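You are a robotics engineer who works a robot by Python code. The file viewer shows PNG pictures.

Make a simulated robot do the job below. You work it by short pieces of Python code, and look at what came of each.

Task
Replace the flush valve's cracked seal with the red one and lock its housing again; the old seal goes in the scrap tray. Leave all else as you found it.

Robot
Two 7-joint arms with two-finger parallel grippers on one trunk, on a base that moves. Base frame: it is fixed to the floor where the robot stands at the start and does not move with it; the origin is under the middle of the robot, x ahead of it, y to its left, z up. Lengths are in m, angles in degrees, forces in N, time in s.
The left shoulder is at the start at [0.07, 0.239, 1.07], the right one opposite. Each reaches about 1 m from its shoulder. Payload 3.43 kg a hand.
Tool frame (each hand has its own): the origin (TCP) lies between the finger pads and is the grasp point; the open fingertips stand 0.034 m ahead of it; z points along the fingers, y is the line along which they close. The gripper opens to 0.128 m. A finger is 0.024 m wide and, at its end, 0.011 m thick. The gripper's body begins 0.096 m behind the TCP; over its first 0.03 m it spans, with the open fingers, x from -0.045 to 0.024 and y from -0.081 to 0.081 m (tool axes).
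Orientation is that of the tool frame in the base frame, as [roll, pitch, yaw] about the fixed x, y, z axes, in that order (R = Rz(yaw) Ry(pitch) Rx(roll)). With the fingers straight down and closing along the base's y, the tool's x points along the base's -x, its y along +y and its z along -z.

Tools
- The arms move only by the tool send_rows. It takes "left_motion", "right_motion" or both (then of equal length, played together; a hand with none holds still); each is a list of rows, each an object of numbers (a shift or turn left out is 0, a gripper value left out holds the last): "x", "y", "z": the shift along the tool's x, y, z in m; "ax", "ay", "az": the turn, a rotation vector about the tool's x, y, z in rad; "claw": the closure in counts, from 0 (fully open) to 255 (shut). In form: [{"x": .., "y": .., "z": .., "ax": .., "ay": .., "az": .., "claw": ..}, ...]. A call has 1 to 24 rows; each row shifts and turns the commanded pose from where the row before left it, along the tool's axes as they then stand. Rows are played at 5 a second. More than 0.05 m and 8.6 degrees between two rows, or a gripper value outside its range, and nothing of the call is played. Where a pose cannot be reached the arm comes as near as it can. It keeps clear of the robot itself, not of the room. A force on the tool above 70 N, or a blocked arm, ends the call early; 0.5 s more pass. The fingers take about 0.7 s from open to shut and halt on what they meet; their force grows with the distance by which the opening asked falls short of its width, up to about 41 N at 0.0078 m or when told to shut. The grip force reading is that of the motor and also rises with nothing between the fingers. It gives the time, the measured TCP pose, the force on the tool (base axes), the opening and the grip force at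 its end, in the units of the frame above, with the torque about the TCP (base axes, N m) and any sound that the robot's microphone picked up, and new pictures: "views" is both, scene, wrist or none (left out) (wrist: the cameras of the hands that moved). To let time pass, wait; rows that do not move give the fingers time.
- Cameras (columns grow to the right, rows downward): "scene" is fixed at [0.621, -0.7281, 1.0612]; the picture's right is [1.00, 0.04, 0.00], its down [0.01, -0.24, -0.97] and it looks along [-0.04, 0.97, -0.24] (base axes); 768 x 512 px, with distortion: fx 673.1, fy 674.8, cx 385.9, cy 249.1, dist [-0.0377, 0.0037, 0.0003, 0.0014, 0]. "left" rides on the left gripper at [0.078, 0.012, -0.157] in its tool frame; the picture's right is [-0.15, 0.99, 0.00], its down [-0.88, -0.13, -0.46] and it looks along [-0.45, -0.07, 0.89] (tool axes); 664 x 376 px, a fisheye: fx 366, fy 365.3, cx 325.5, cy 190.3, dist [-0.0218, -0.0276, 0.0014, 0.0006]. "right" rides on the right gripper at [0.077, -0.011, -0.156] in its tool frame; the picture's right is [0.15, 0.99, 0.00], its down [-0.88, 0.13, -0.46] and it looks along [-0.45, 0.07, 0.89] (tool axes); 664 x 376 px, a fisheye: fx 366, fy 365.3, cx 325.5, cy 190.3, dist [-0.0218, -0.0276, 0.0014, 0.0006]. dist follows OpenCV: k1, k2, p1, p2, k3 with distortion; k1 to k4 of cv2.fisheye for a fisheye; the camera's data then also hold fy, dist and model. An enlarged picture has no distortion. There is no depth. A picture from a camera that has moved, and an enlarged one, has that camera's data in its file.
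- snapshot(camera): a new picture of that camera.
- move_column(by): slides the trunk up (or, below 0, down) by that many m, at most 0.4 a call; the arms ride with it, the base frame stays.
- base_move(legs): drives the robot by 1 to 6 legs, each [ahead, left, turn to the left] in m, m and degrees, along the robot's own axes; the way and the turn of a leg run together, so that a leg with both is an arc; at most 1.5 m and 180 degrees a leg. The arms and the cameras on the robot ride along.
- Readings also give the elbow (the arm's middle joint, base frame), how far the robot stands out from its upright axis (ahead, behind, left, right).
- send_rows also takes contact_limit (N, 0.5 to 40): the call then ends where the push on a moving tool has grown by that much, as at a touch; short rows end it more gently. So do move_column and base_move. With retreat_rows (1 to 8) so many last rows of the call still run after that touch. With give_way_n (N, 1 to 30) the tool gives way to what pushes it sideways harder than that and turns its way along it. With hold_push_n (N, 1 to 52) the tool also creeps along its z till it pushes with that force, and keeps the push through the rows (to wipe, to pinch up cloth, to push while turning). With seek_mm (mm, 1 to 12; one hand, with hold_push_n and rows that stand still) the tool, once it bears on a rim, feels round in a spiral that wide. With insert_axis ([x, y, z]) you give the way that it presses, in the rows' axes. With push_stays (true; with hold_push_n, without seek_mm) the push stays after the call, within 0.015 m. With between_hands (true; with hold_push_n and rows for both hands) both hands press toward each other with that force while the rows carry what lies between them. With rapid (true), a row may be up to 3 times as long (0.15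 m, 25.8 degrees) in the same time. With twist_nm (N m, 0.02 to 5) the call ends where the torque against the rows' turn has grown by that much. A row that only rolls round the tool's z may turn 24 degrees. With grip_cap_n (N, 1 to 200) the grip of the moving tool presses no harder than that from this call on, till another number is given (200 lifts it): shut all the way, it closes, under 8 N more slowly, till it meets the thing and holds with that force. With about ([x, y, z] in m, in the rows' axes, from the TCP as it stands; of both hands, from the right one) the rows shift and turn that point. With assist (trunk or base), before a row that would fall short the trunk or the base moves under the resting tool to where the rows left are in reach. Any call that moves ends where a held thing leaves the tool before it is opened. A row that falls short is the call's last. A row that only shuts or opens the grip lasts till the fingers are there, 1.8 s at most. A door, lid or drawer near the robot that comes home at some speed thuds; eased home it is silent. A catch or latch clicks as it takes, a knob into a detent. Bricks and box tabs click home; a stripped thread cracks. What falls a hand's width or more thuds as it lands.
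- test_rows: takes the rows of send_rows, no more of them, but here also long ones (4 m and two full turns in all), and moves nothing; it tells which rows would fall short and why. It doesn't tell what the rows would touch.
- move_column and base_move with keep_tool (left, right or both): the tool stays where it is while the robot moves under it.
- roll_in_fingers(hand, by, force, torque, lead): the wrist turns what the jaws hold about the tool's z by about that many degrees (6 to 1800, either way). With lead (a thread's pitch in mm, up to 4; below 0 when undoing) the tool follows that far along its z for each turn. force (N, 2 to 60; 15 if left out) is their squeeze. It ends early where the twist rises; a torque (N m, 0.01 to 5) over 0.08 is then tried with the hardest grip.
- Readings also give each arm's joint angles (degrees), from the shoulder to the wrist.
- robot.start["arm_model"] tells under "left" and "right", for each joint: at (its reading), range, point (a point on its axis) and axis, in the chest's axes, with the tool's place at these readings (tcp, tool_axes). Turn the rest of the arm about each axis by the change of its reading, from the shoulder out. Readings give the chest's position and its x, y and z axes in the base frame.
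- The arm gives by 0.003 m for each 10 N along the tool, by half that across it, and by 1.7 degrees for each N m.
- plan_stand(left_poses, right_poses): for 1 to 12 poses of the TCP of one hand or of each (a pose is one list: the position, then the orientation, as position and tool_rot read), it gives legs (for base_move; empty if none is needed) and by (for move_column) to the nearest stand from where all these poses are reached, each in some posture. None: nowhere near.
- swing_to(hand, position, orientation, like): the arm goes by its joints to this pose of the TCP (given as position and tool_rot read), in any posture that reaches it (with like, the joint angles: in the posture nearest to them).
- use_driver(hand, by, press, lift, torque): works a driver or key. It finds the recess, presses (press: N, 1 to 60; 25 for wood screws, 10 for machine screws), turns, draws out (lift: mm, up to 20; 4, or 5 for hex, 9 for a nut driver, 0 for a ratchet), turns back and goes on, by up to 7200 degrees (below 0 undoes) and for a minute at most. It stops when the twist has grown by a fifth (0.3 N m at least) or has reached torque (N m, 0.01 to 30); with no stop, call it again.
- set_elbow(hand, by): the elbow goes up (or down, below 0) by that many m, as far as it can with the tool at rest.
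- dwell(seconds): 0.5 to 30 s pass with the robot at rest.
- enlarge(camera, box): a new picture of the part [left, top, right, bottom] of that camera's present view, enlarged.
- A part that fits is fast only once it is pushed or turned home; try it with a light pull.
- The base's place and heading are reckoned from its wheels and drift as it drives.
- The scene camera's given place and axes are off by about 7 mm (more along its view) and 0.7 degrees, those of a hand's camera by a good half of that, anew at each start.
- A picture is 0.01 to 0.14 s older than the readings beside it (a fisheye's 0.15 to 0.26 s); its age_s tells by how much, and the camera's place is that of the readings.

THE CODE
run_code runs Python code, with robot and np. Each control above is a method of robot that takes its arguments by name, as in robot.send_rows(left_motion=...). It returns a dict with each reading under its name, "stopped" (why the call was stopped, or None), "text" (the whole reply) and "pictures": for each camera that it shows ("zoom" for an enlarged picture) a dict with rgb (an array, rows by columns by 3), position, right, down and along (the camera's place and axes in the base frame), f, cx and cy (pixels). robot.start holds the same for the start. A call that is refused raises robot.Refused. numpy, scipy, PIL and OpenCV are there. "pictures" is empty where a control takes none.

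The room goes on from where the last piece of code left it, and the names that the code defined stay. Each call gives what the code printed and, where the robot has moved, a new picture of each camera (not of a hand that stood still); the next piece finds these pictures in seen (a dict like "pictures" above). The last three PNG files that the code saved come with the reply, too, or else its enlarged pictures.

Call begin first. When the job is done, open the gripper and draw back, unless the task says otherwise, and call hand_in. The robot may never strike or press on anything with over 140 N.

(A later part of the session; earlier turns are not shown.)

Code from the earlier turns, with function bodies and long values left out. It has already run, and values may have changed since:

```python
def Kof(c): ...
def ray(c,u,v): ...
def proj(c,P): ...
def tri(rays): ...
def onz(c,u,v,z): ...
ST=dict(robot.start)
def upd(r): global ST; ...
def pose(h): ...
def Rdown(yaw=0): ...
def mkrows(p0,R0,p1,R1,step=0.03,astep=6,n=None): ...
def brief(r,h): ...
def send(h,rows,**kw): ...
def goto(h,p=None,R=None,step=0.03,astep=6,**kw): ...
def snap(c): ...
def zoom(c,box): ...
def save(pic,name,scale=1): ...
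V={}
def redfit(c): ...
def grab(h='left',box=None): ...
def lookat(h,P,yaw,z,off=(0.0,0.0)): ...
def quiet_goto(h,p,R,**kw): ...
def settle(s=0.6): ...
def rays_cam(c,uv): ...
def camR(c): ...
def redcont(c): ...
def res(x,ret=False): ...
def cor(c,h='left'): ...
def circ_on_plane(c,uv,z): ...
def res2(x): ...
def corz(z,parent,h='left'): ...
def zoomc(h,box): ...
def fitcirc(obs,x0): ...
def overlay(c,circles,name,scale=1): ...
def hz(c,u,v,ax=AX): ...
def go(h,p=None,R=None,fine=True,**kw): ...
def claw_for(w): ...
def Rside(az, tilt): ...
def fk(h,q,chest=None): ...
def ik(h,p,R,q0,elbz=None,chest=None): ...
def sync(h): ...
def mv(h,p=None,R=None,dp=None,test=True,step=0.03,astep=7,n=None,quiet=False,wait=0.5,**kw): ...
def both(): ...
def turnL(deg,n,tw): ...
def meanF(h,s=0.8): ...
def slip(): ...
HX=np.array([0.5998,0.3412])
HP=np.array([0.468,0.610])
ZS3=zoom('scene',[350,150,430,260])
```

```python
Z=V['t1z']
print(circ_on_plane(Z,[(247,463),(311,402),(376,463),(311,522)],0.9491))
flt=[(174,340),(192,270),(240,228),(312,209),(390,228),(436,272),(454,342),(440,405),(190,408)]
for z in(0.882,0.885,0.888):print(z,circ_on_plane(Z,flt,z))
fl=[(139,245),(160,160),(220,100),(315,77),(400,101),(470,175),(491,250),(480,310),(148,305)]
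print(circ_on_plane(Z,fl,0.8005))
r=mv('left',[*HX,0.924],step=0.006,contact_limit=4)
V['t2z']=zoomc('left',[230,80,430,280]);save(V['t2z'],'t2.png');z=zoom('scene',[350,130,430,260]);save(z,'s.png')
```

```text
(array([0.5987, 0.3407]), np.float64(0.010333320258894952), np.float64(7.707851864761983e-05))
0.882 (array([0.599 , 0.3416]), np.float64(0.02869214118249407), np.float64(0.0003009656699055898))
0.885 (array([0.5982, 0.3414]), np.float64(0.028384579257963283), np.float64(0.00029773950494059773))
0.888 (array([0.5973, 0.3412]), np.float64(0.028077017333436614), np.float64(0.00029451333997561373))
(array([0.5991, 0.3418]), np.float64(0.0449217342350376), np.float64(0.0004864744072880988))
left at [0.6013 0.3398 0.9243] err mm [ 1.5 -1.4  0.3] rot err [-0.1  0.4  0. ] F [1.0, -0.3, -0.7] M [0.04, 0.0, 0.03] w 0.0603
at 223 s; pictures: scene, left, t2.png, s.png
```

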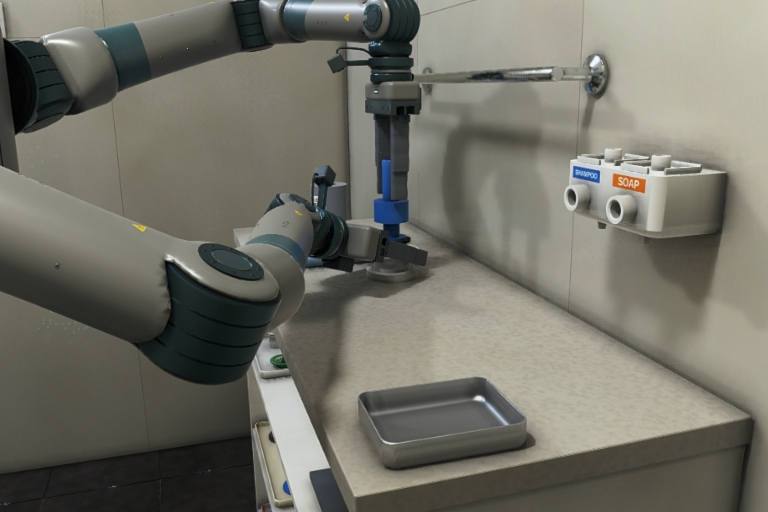

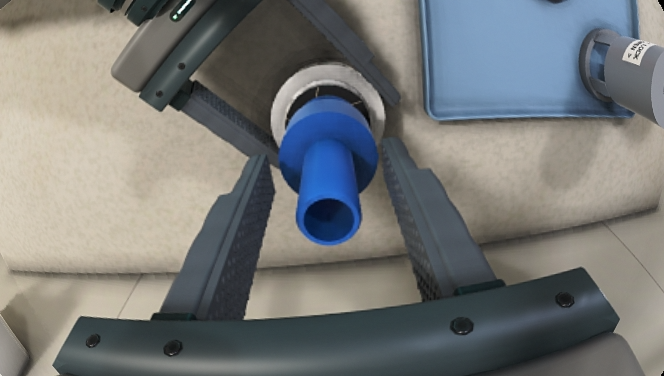

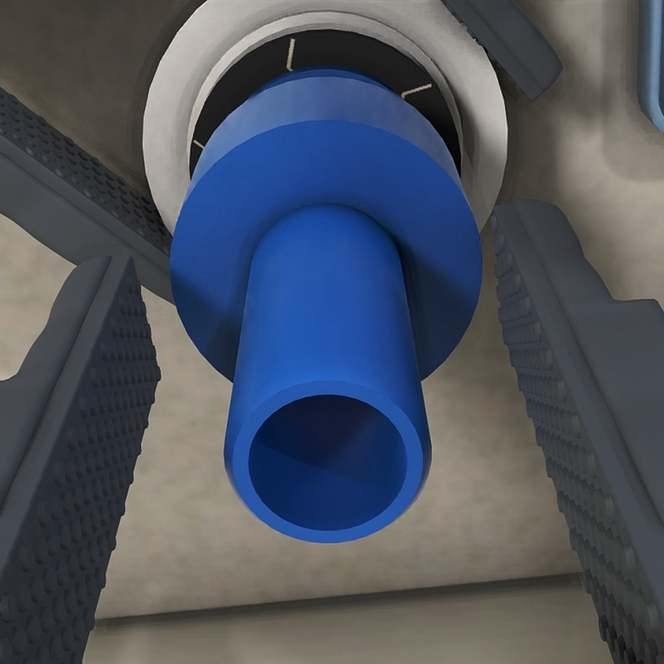

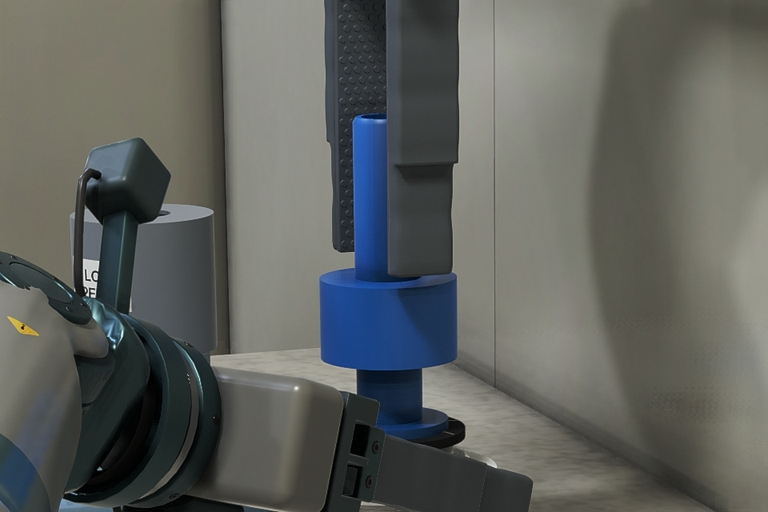

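```python
r=mv('left',dp=[-0.0018,0.0005,-0.001],n=2)
r=send('left',[dict(claw=claw_for(0.036))]*2)
r=send('left',[dict(claw=255)],grip_cap_n=8); settle()
r=send('left',[dict(claw=255)]*2,grip_cap_n=35); print(meanF('left'),ST['left_moment'],ST['left_grip_width'])
P_TUBE=pose('left');print(P_TUBE[0],ST['left_tool_rot'])
V['r16z']=zoom('right',[200,40,440,280]); V['t3z']=zoomc('left',[230,80,430,280])
r=mv('left',dp=[0,0,0.010],step=0.001,contact_limit=6);print(meanF('left'),ST['right_mean force'])
V['r17z']=zoom('right',[200,40,440,280])
```

```text
left at [0.5995 0.3397 0.923 ] err mm [ 1.5 -2.   0. ] rot err [-0.   0.4 -0. ] F [-0.4, 1.1, 0.1] M [0.0, 0.01, -0.01] w 0.0603
left t 225.3 p [0.5994 0.3396 0.9227] rot [-179.9, 0.2, -160.0] F [0.9, 0.1, -0.4] M [0.0, 0.01, 0.02] w 0.0364 gf 0.2 stop None
left t 226.5 p [0.5994 0.3397 0.9231] rot [-179.9, -0.1, -160.0] F [-0.2, 0.6, 0.4] M [0.08, 0.01, 0.02] w 0.0266 gf 8.5 stop None
left t 227.6 p [0.5995 0.3397 0.9231] rot [-179.9, -0.1, -160.0] F [-1.1, 0.5, -0.1] M [0.05, -0.02, -0.01] w 0.0261 gf 30.6 stop None
[0.01 0.81 0.83] [0.05, -0.06, -0.01] 0.0261
[0.5995 0.3397 0.9231] [-179.9, -0.1, -160.0]
left at [0.5986 0.3394 0.9328] err mm [ 0.6 -2.3 -0.2] rot err [-0.1  0.1  0. ] F [0.1, 0.2, -1.3] M [0.05, -0.04, -0.04] w 0.0261
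[ 0.3   0.87 -0.27] [-0.51, -0.32, -0.14]
at 232 s; pictures: scene, left, 377_zoom.png, 379_zoom.png, 384_zoom.png
```

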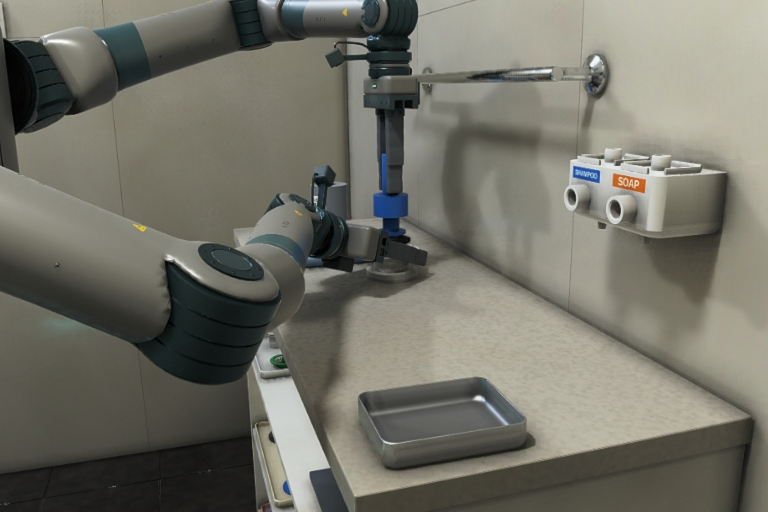

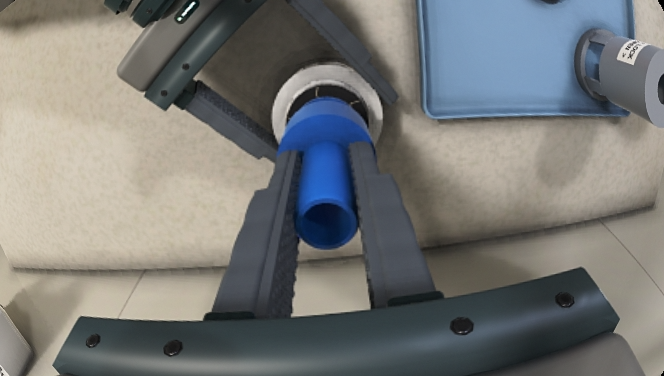

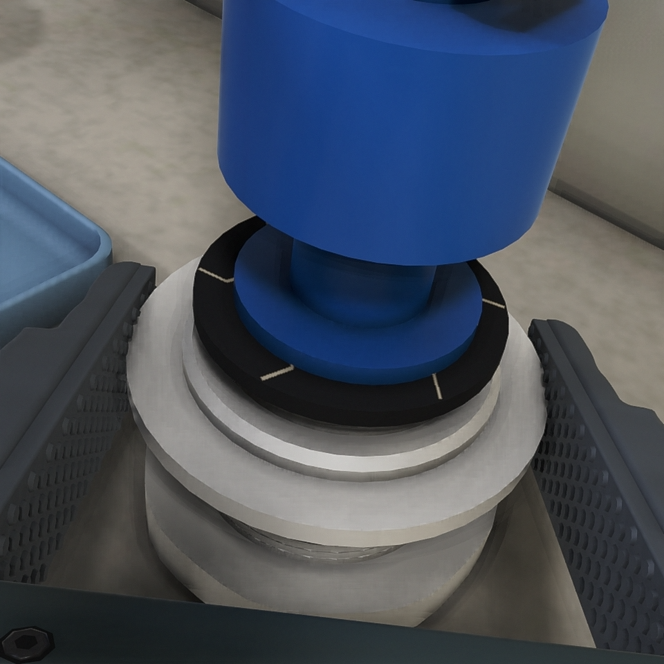

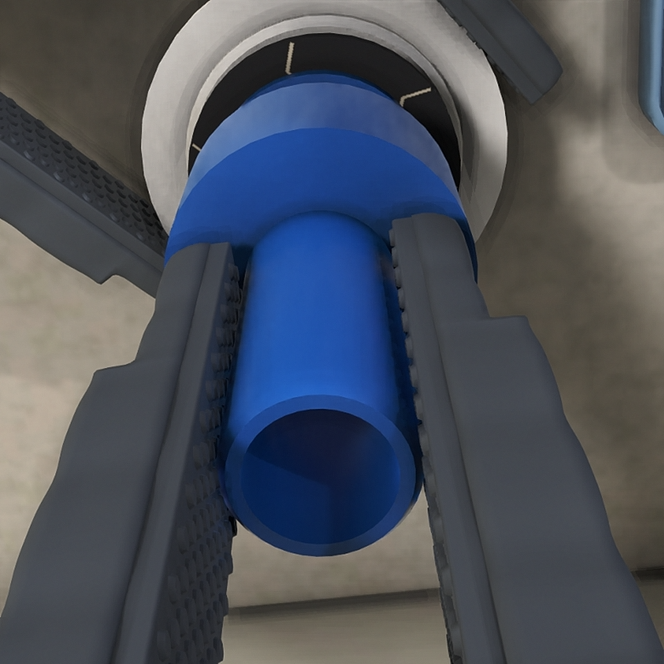

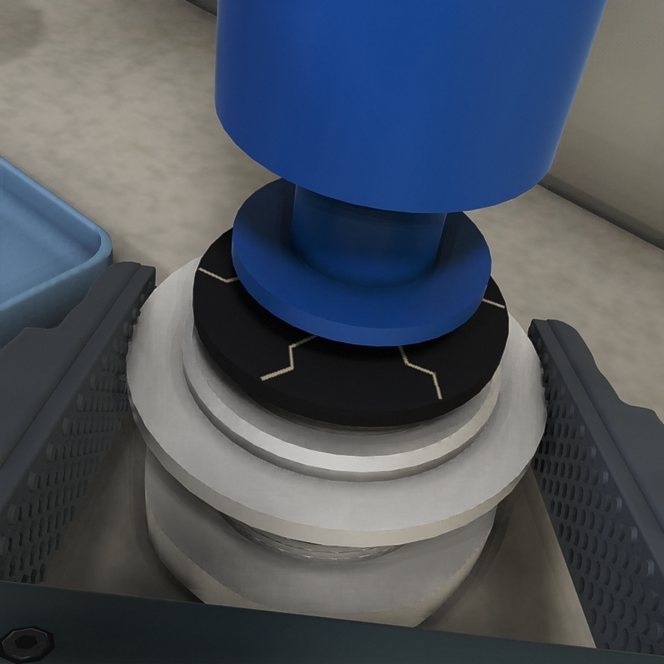

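```python
r=mv('left',dp=[0,0,0.020],step=0.002,contact_limit=4)
V['r18z']=zoom('right',[200,40,440,280])
r=mv('left',dp=[0,0,0.030],step=0.003,contact_limit=4)
V['r19z']=zoom('right',[200,20,460,280]);z=zoom('scene',[340,160,440,280])
```

```text
left at [0.6011 0.3403 0.9525] err mm [ 3.1 -1.4 -0.5] rot err [-0.3  0.1  0. ] F [-0.3, -0.2, -0.8] M [-0.04, -0.03, 0.02] w 0.0261
left at [0.5991 0.3417 0.9823] err mm [ 1.1  0.  -0.7] rot err [-0.3  0.1  0. ] F [-0.2, 0.5, 0.6] M [-0.01, 0.01, 0.05] w 0.0261
at 239 s; pictures: scene, left, 389_zoom.png, 393_zoom.png, 394_zoom.png
```

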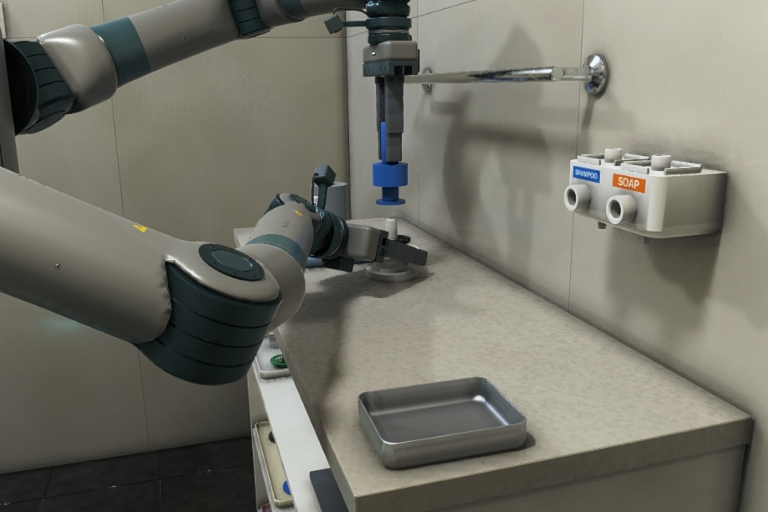

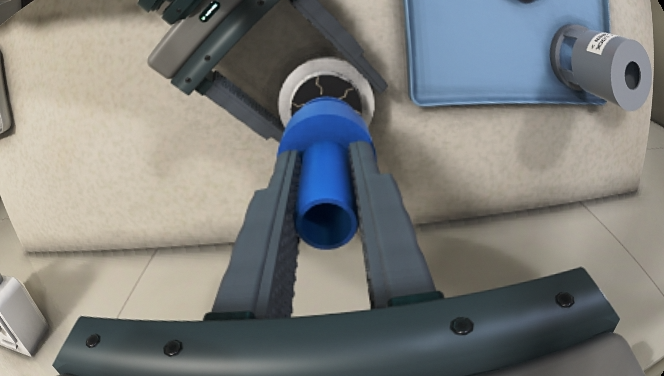

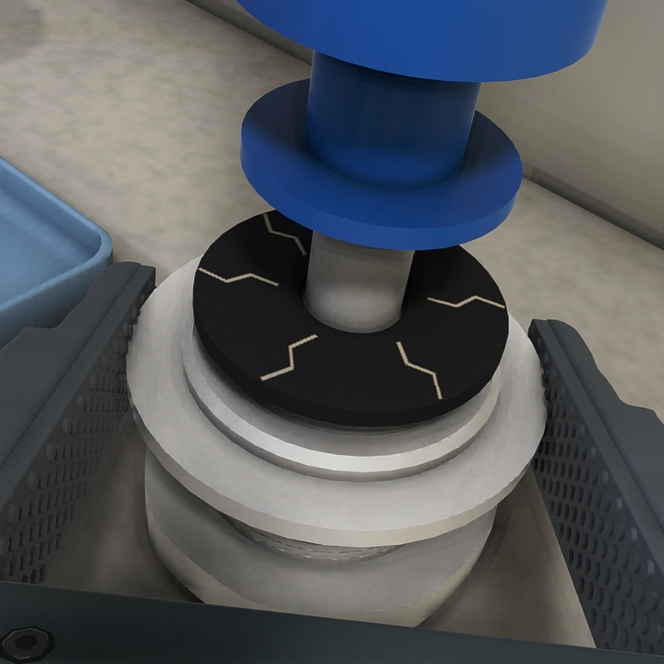

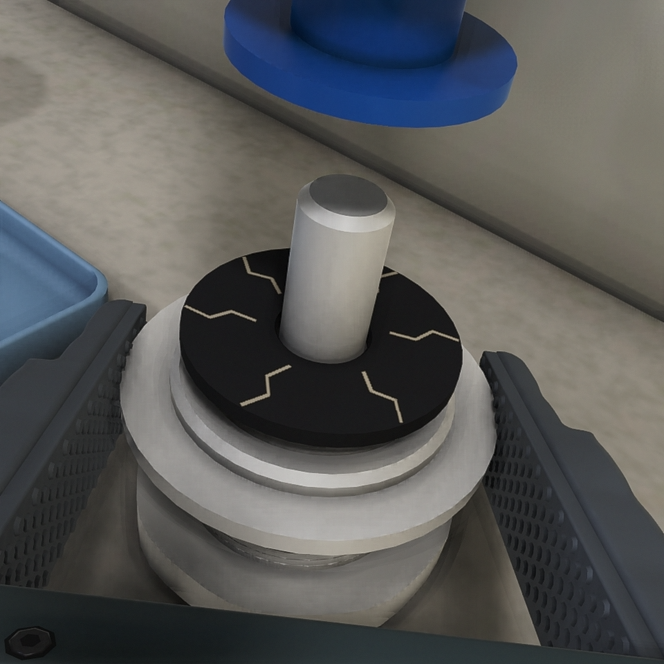

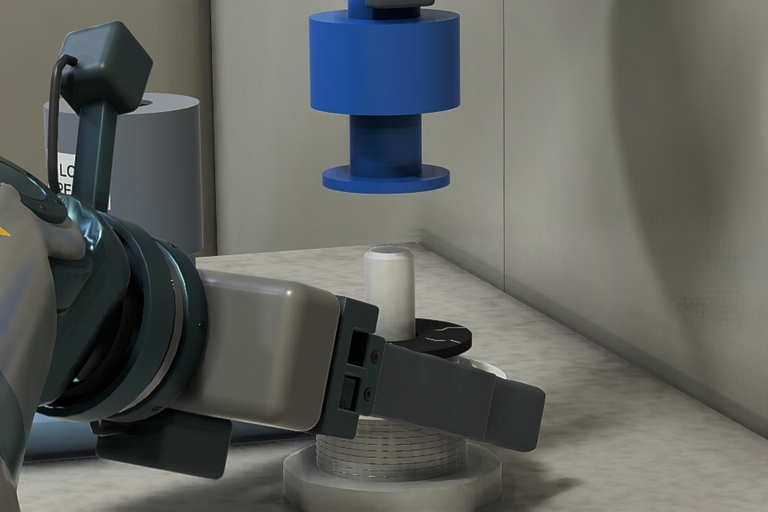

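```python
TP=np.array([0.511,0.492])
r=mv('left',dp=[0,0,0.015],step=0.01)
r=mv('left',[*TP,0.995],step=0.02)
r=mv('left',[*TP,0.882],step=0.02)
r=mv('left',[*TP,0.855],step=0.0012,contact_limit=2.5)
print(meanF('left'))
z=zoomc('left',[230,50,430,250])
```

```text
left at [0.5993 0.3417 0.9974] err mm [ 1.3  0.  -0.6] rot err [-0.3  0.1  0. ] F [0.5, 1.1, -1.2] M [0.0, -0.01, 0.0] w 0.0261
left at [0.5123 0.4898 0.9943] err mm [ 1.3 -2.2 -0.7] rot err [-0.3  0.1  0. ] F [1.1, -0.1, -0.4] M [0.0, 0.04, 0.03] w 0.0261
left at [0.5131 0.4916 0.8831] err mm [ 2.1 -0.4  1.1] rot err [-0.3  0.1  0. ] F [0.4, 0.4, 0.0] M [0.03, 0.02, 0.0] w 0.0261
   STOPPED: stopped in row 17 (left hand): the force on the tool changed by as much as was asked; the commanded pose now lies on the row's line, as far along as the tool got
left at [0.5117 0.49   0.8653] err mm [ 0.7 -2.  10.3] rot err [-0.1  0.1  0.1] F [-0.6, 1.1, 1.1] M [0.07, -0.01, -0.01] w 0.0261
[0.16 0.23 1.02]
at 250 s; pictures: scene, left, 410_zoom.png
```

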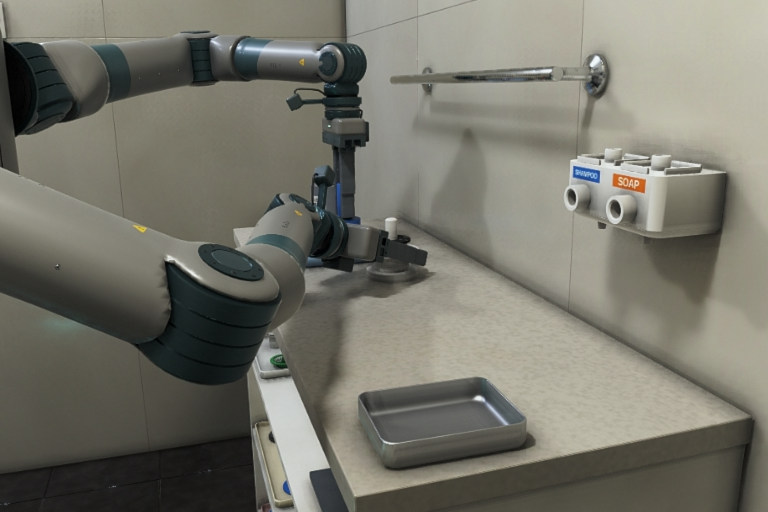

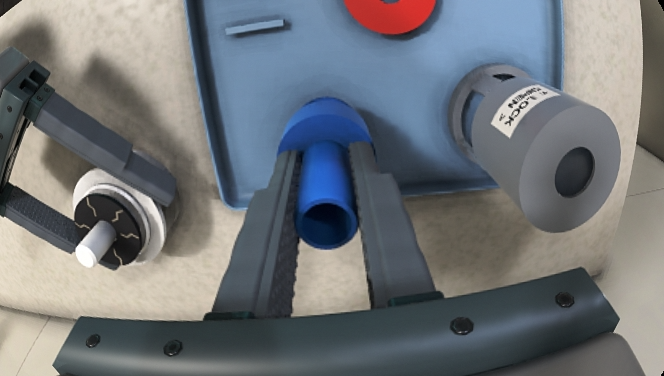

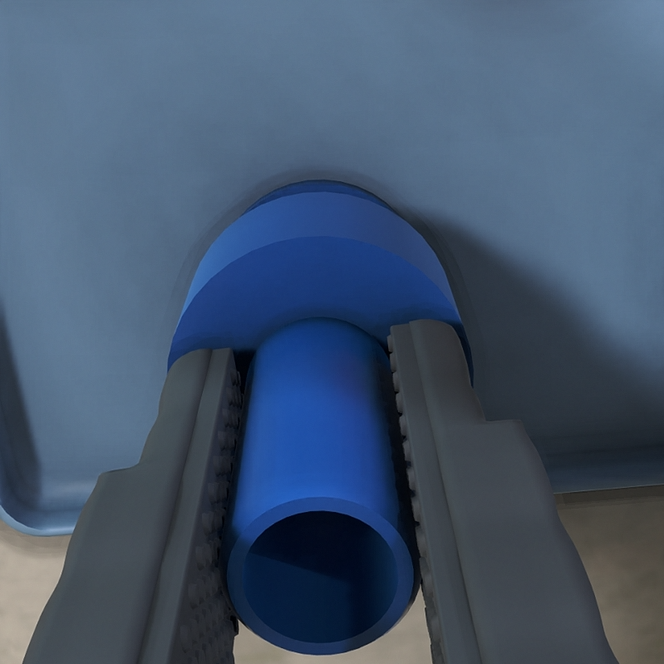

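```python
P_TSET=pose('left')
r=send('left',[dict(claw=claw_for(0.031))]*2)
r=send('left',[dict(claw=claw_for(0.06))]*2)
r=mv('left',dp=[0,0,0.085],step=0.01,contact_limit=3)
V['ts1']=zoomc('left',[230,50,430,250]);save(V['ts1'],'ts1.png')
r=mv('left',[*HX,0.95],Rdown(20),step=0.02)
r=send('left',[dict(claw=claw_for(0.085))]*2)
r=mv('left',[*HX,0.90],Rdown(20),step=0.02)
V['s1']=zoomc('left',[250,60,410,220]);save(V['s1'],'s1.png')
V['s1s']=zoom('scene',[360,205,430,275]);save(V['s1s'],'s1s.png')
```

```text
left t 251.2 p [0.5117 0.4899 0.8649] rot [-179.9, -0.2, -159.9] F [0.3, 0.2, 0.2] M [0.04, -0.01, 0.0] w 0.031 gf 0.1 stop None
left t 252.1 p [0.5117 0.4899 0.8656] rot [-179.8, -0.4, -159.9] F [0.9, -0.7, 0.4] M [0.02, 0.04, 0.04] w 0.0603 gf 0.2 stop None
left at [0.5099 0.4911 0.9519] err mm [-1.8  1.1  1.6] rot err [-0.2  0.2  0.1] F [0.0, -0.2, -0.3] M [0.02, -0.02, 0.01] w 0.0603
left at [0.5984 0.3411 0.9493] err mm [-1.4 -0.1 -0.7] rot err [-0.1 -0.   0.1] F [0.3, 0.3, 0.4] M [-0.03, -0.02, 0.04] w 0.0603
left t 260.1 p [0.5985 0.3411 0.949 ] rot [-179.8, -0.1, -159.9] F [0.3, 0.0, 0.7] M [0.0, 0.0, -0.04] w 0.0852 gf 0.0 stop None
left at [0.5999 0.3431 0.8999] err mm [ 0.1  1.9 -0.1] rot err [-0.2  0.   0.1] F [0.0, 0.3, 0.5] M [0.0, 0.02, 0.01] w 0.0852
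at 262 s; pictures: scene, left, ts1.png, s1.png, s1s.png
```

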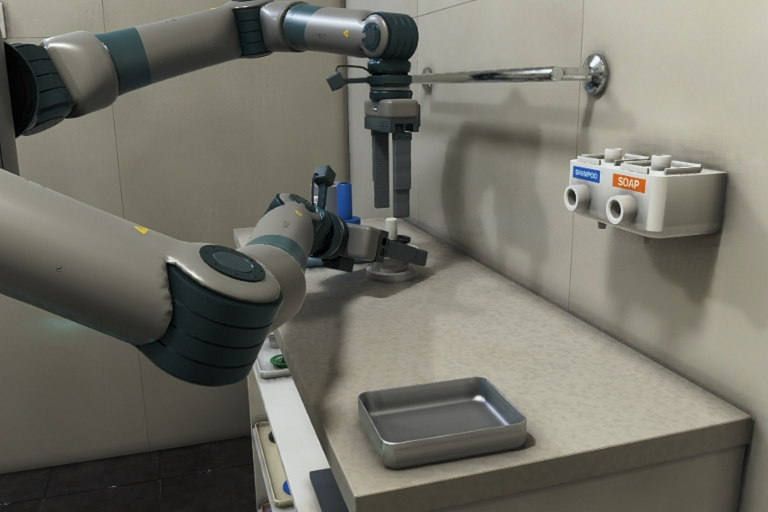

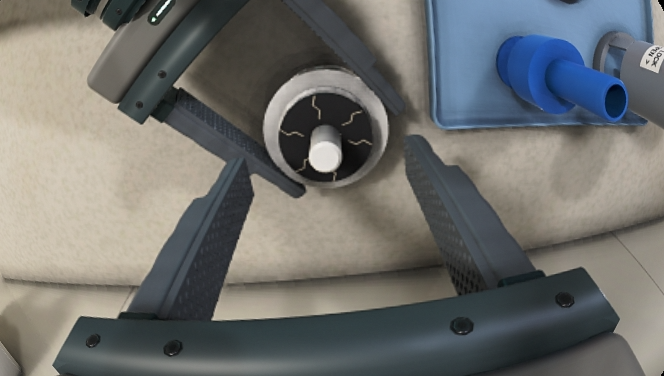

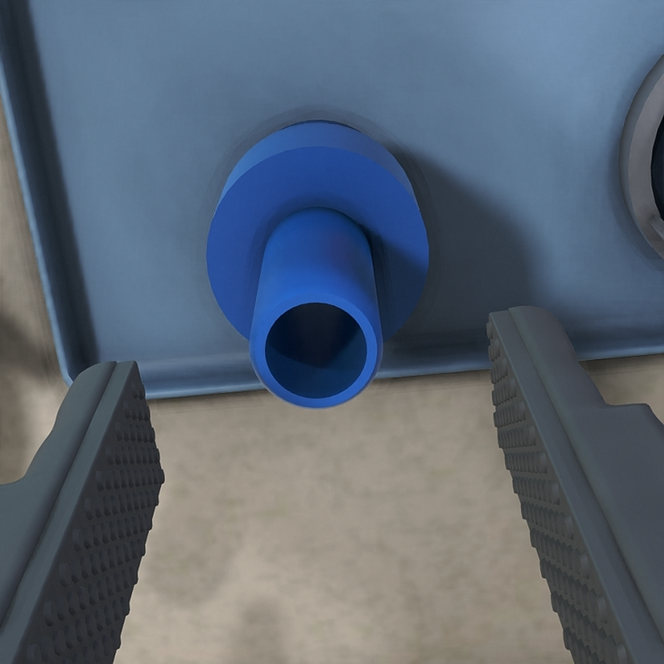

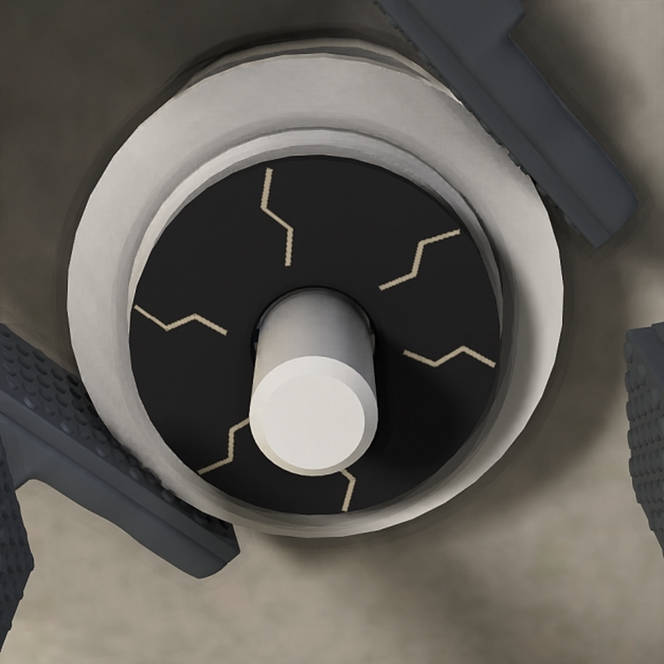

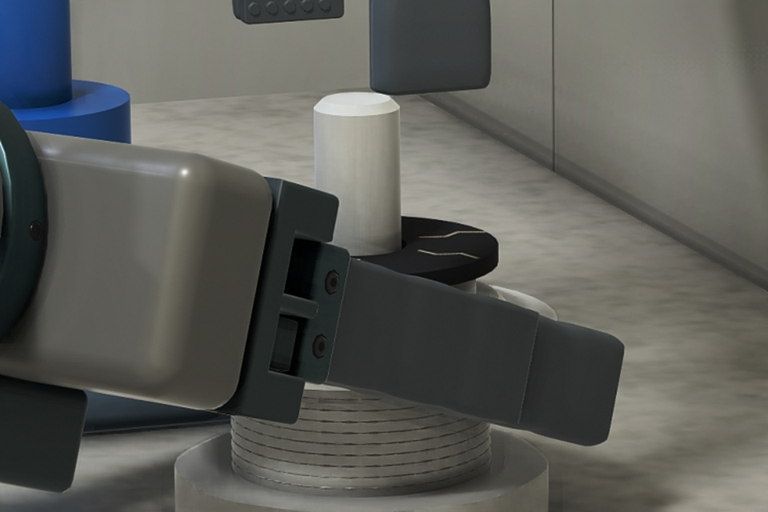

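```python
Z=V['s1s']
for nm,v in[('post top',101),('post chamfer',110),('seal top',243),('seal bot',263)]:
    print(nm,hz(Z,357,v))
print('finger bottoms',hz(Z,430,90,pose('left')[0][:2]+0.05*np.array([np.sin(np.radians(20)),-np.cos(np.radians(20))])),pose('left')[0][2]-0.034)
so=[(130,340),(150,255),(215,182),(320,155),(415,185),(480,255),(501,345),(480,425),(420,487),(320,515),(215,485),(155,420)]
for z in(0.813,0.8165,0.82):print(z,circ_on_plane(V['s1'],so,z))
for z in(0.848,0.852,0.856):print(z,circ_on_plane(V['s1'],[(263,420),(313,372),(364,420),(313,467)],z))
r=mv('left',[*HX,0.90],Rdown(-18))
r=send('left',[dict(claw=claw_for(0.080))]*2)
r=mv('left',[*HX,0.860],step=0.004,contact_limit=3)
V['s2']=zoomc('left',[230,70,430,270]);V['r20z']=zoom('right',[200,40,440,280]);z=zoom('scene',[360,205,430,275])
```

```text
post top [0.5902 0.3411 0.8505]
post chamfer [0.5902 0.3411 0.8485]
seal top [0.5903 0.3411 0.8183]
seal bot [0.5903 0.3411 0.8138]
finger bottoms [0.607  0.296  0.8619] 0.8659
0.813 (array([0.6008, 0.3403]), np.float64(0.0326203032578382), np.float64(0.000359837210384203))
0.8165 (array([0.5996, 0.34  ]), np.float64(0.03213807911879691), np.float64(0.00035451775680341604))
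0.82 (array([0.5984, 0.3397]), np.float64(0.03165585497976472), np.float64(0.0003491983032226468))
0.848 (array([0.6005, 0.3396]), np.float64(0.0077600682174466026), np.float64(4.771704382839444e-05))
0.852 (array([0.5989, 0.3392]), np.float64(0.007606220196065554), np.float64(4.677102472464646e-05))
0.856 (array([0.5973, 0.3389]), np.float64(0.007452372174662613), np.float64(4.582500562087555e-05))
left at [0.6    0.3398 0.8986] err mm [ 0.2 -1.4 -1.4] rot err [-0.2  0.3 -0.1] F [-0.2, -0.8, -1.1] M [0.03, 0.0, 0.02] w 0.0852
left t 264.8 p [0.6007 0.3414 0.9005] rot [-179.9, 0.1, 161.9] F [0.3, 0.5, 0.4] M [0.02, 0.0, -0.03] w 0.0802 gf 0.0 stop None
left at [0.5992 0.3432 0.8604] err mm [-0.6  2.   0.4] rot err [-0.1 -0.1 -0.1] F [-0.1, 0.9, -0.1] M [-0.03, 0.05, 0.02] w 0.0802
at 268 s; pictures: scene, left, 438_zoom.png, 439_zoom.png, 440_zoom.png
```

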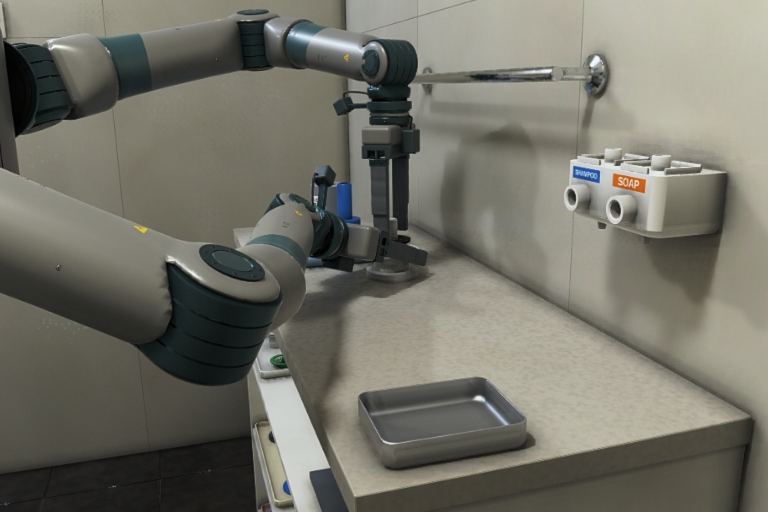

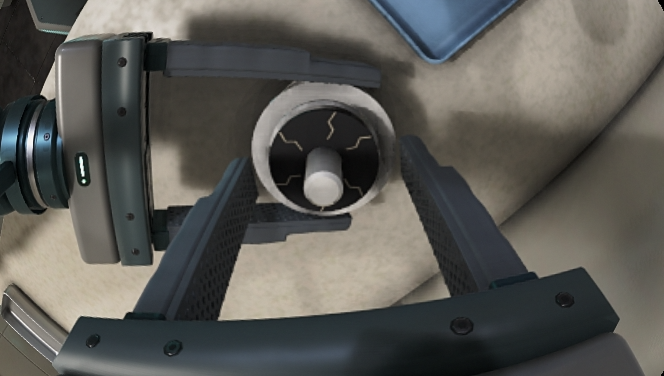

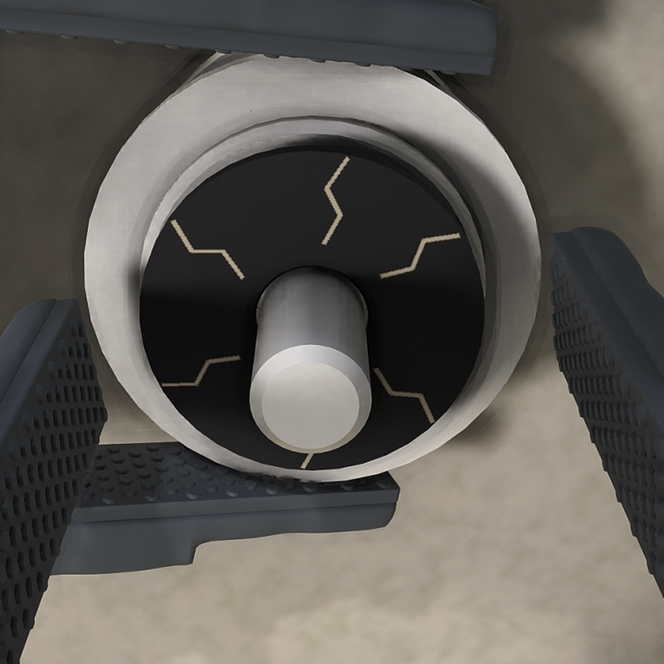

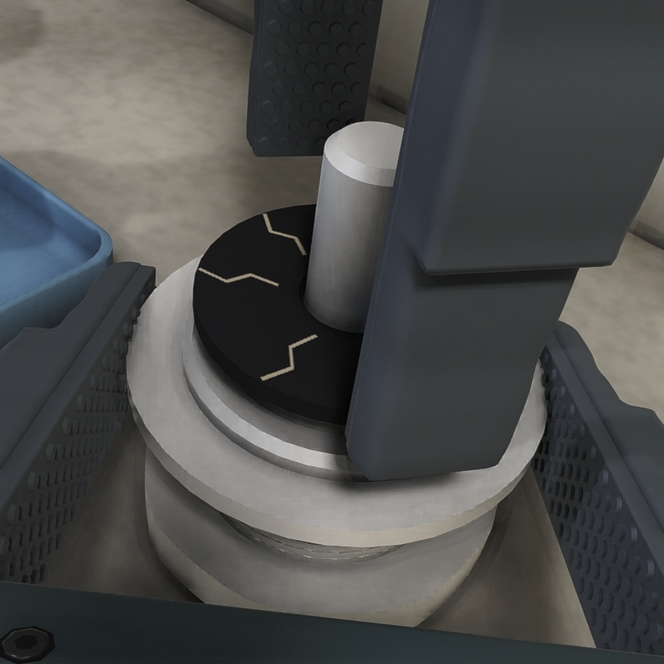

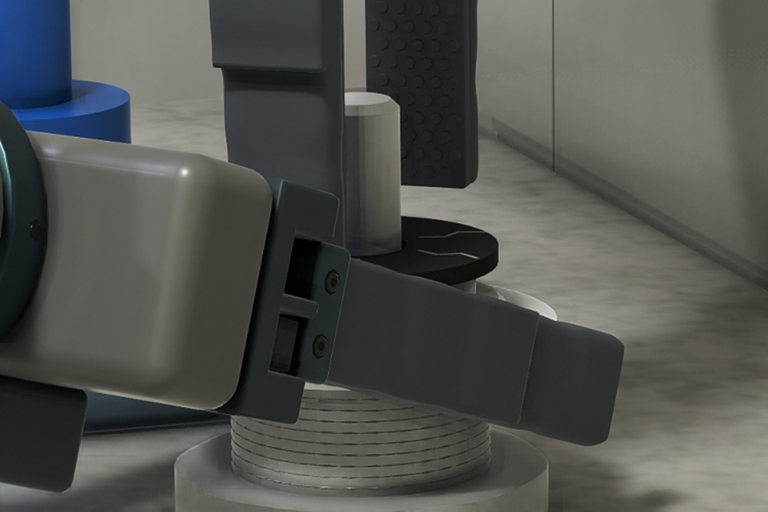

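```python
so=[(139,318),(158,240),(220,178),(315,151),(405,180),(465,240),(485,320),(467,390),(410,448),(315,470),(215,445),(160,390)]
for z in(0.818,0.822):print(z,circ_on_plane(V['s2'],so,z))
cc=circ_on_plane(V['s2'],so,0.821)[0]; d=cc-pose('left')[0][:2]; print(d)
r=mv('left',dp=[d[0]*0.8,d[1]*0.8,-0.0115],step=0.002,contact_limit=3)
V['s3']=zoomc('left',[230,70,430,270]);V['r21z']=zoom('right',[200,40,440,280]);z=zoom('scene',[360,205,430,275])
```

```text
0.818 (array([0.6005, 0.3383]), np.float64(0.032220039839760344), np.float64(0.0003265896681612337))
0.822 (array([0.599 , 0.3391]), np.float64(0.031555499005980724), np.float64(0.00031985373079243003))
[ 0.0002 -0.0043]
left at [0.5993 0.3371 0.8473] err mm [-0.6 -0.6 -1.2] rot err [-0.1 -0.1 -0.1] F [0.7, 0.7, 0.1] M [-0.02, -0.03, -0.01] w 0.0802
at 270 s; pictures: scene, left, 446_zoom.png, 447_zoom.png, 448_zoom.png
```

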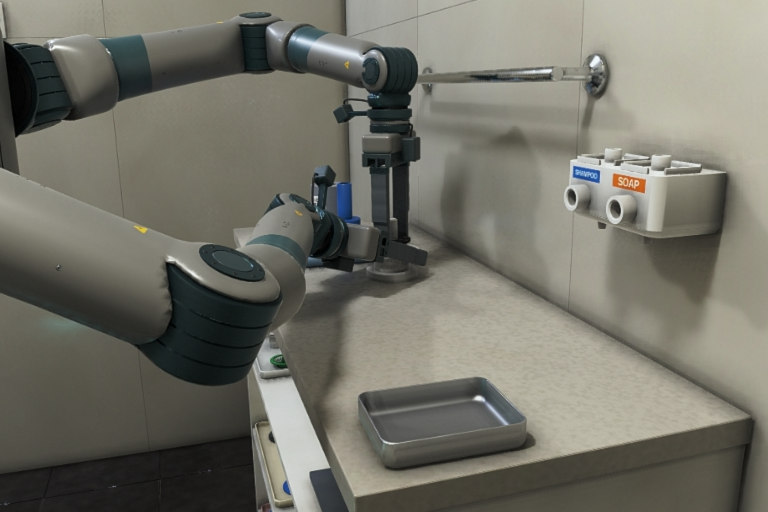

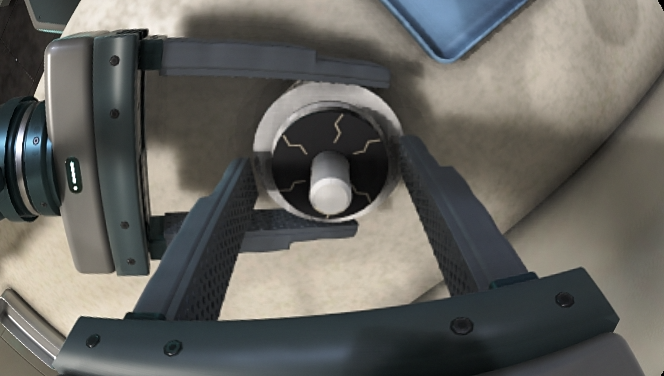

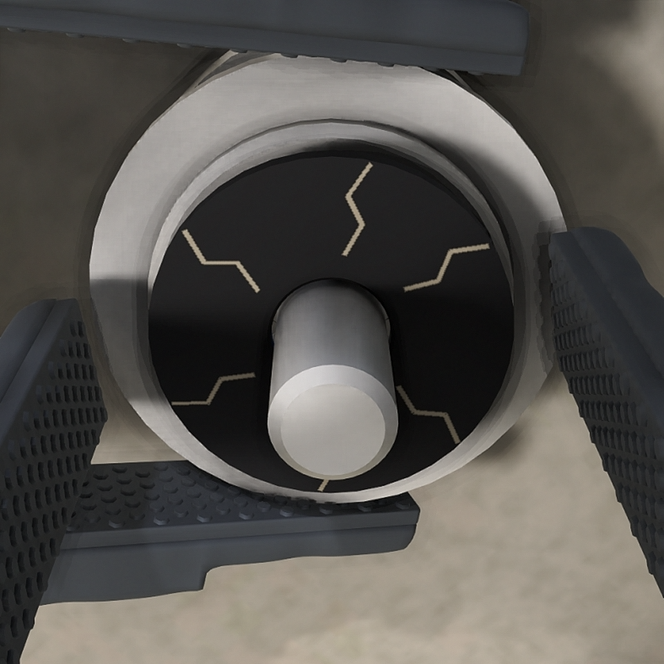

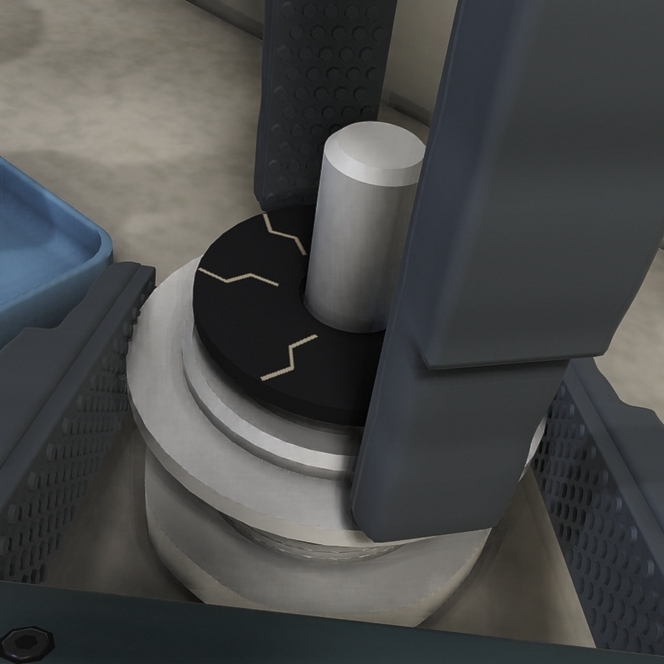

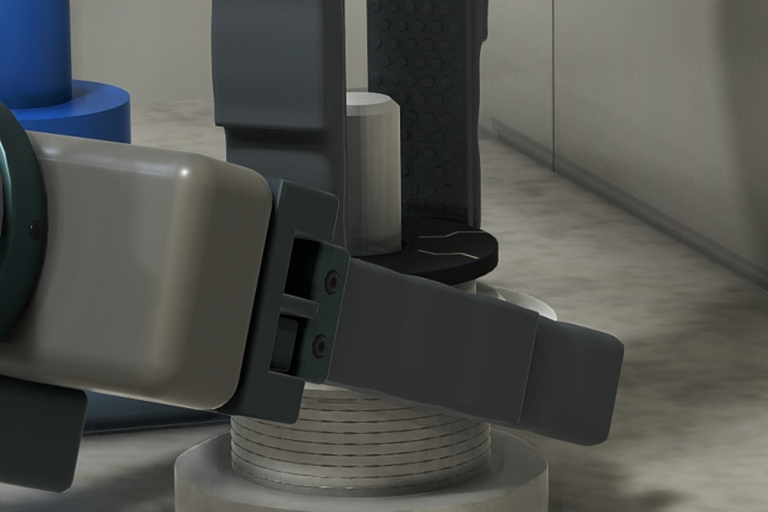

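```python
r=mv('left',dp=[0,0.001,0.0005],n=1)
r=send('left',[dict(claw=claw_for(0.072))]*2)
r=send('left',[dict(claw=255)],grip_cap_n=7); print(meanF('left'),ST['left_grip_width'],ST['left_gripper_force'])
r=send('left',[dict(claw=255)]*2,grip_cap_n=14); print(meanF('left'),ST['left_grip_width'],ST['left_gripper_force'])
P_OLD=pose('left');V['s4']=zoomc('left',[230,70,430,270])
r=mv('left',dp=[0,0,0.008],step=0.001,contact_limit=4);print(meanF('left'))
V['r22z']=zoom('right',[200,40,440,280]);z=zoom('scene',[360,205,430,275])
```

```text
left at [0.5993 0.3372 0.8473] err mm [-0.6 -1.5 -1.7] rot err [-0.1 -0.1 -0.1] F [-0.1, -0.1, 0.4] M [0.0, -0.01, 0.0] w 0.0802
left t 271.9 p [0.5993 0.3374 0.8477] rot [179.9, 0.1, 162.0] F [-0.2, -0.3, 0.1] M [0.01, 0.02, 0.0] w 0.0722 gf 0.1 stop None
left t 273.6 p [0.5994 0.3377 0.8474] rot [179.9, 0.1, 162.0] F [1.0, 1.3, 1.7] M [0.07, -0.04, -0.02] w 0.0607 gf 8.5 stop None
[1.27 1.06 0.73] 0.0607 8.3
left t 274.9 p [0.6003 0.3381 0.8481] rot [179.8, 0.0, 162.0] F [0.5, 1.0, 0.5] M [0.08, -0.05, -0.01] w 0.0607 gf 12.1 stop None
[0.6  1.27 0.72] 0.0607 11.2
left at [0.6007 0.3407 0.8563] err mm [ 0.8  2.  -0.7] rot err [ 0.1 -0.   0. ] F [-0.1, -0.9, -0.5] M [-0.01, 0.0, 0.03] w 0.0607
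[-0.18 -0.13 -0.29]
at 279 s; pictures: scene, left, 459_zoom.png, 464_zoom.png, 465_zoom.png
```

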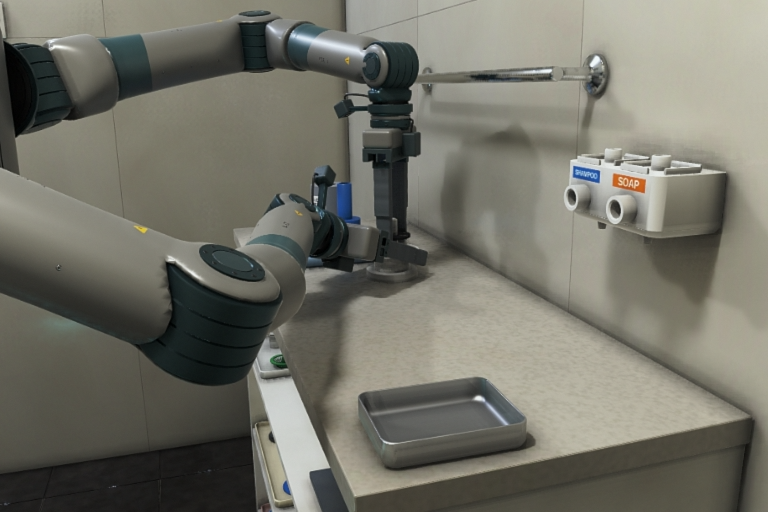

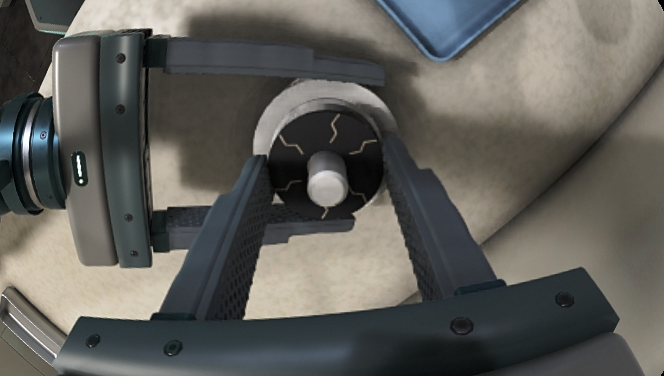

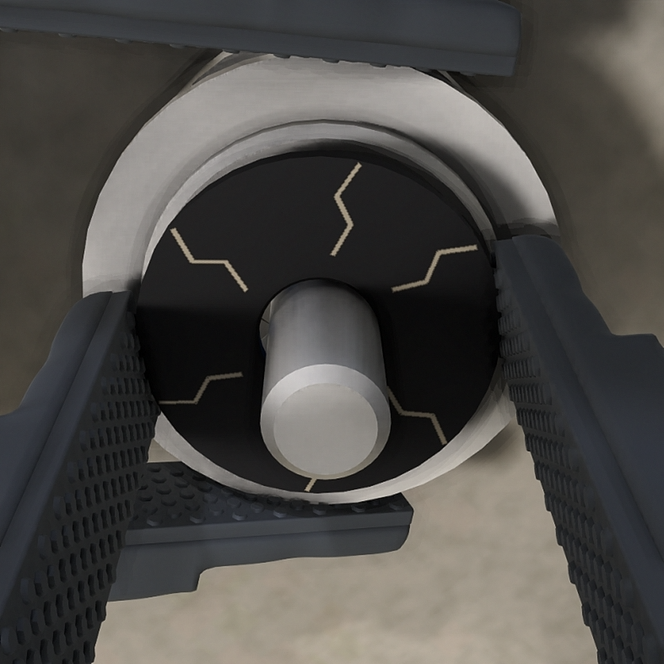

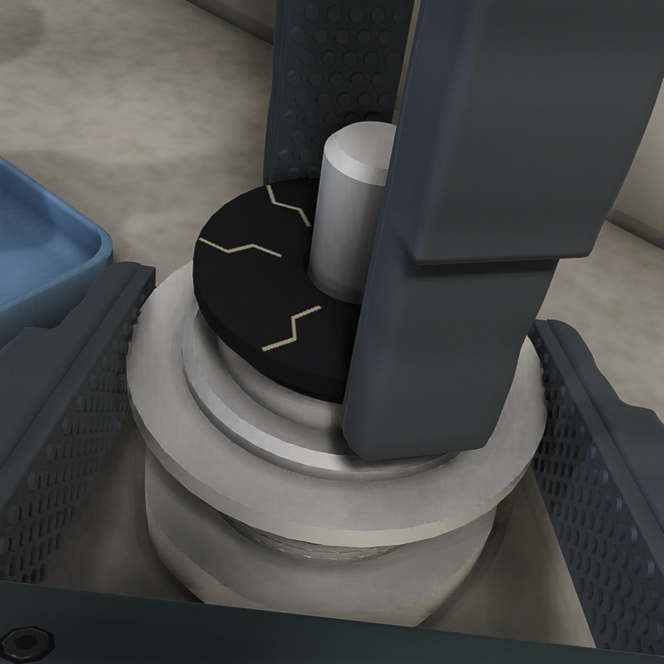

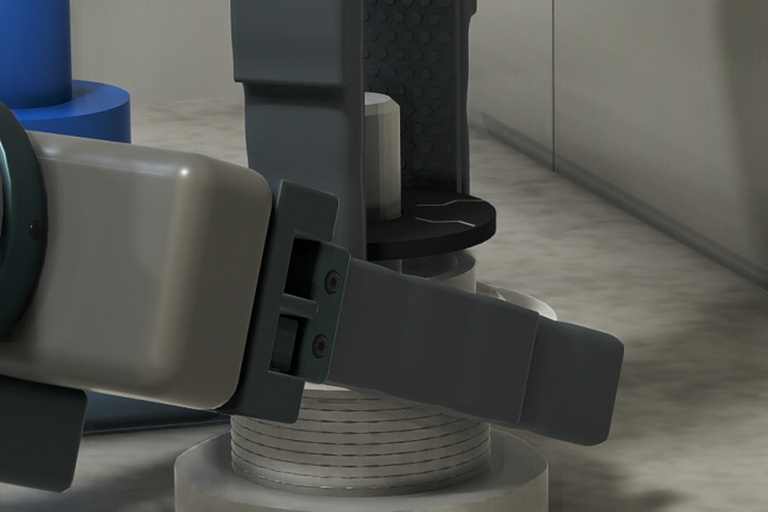

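```python
r=mv('left',dp=[0,0,0.020],step=0.0015,contact_limit=3)
V['oldA']=zoomc('left',[230,70,430,270]);V['oldAr']=zoom('right',[200,0,440,240]);print(pose('left')[0])
r=mv('left',dp=[0,0,0.030],step=0.002,contact_limit=3)
V['oldB']=zoomc('left',[230,70,430,270]);V['r23z']=zoom('right',[200,40,440,280]);save(V['oldA'],'a.png');save(V['oldB'],'b.png');save(V['r23z'],'c.png')
```

```text
STOPPED: stopped in row 12 (left hand): the force on the tool changed by as much as was asked; the commanded pose now lies on the row's line, as far along as the tool got
left at [0.5999 0.3391 0.8729] err mm [-0.   0.4 -4.1] rot err [ 0.1 -0.3  0. ] F [2.9, 0.8, 0.9] M [0.05, -0.07, 0.0] w 0.0607
[0.5999 0.3391 0.8729]
   STOPPED: stopped in row 5 (left hand): the force on the tool changed by as much as was asked; the commanded pose now lies on the row's line, as far along as the tool got
left at [0.5999 0.3393 0.8766] err mm [  0.    0.2 -26.3] rot err [-0.1  0.1 -0. ] F [-0.5, -0.2, 0.6] M [0.04, -0.01, -0.01] w 0.0605
at 285 s; pictures: scene, left, a.png, b.png, c.png
```

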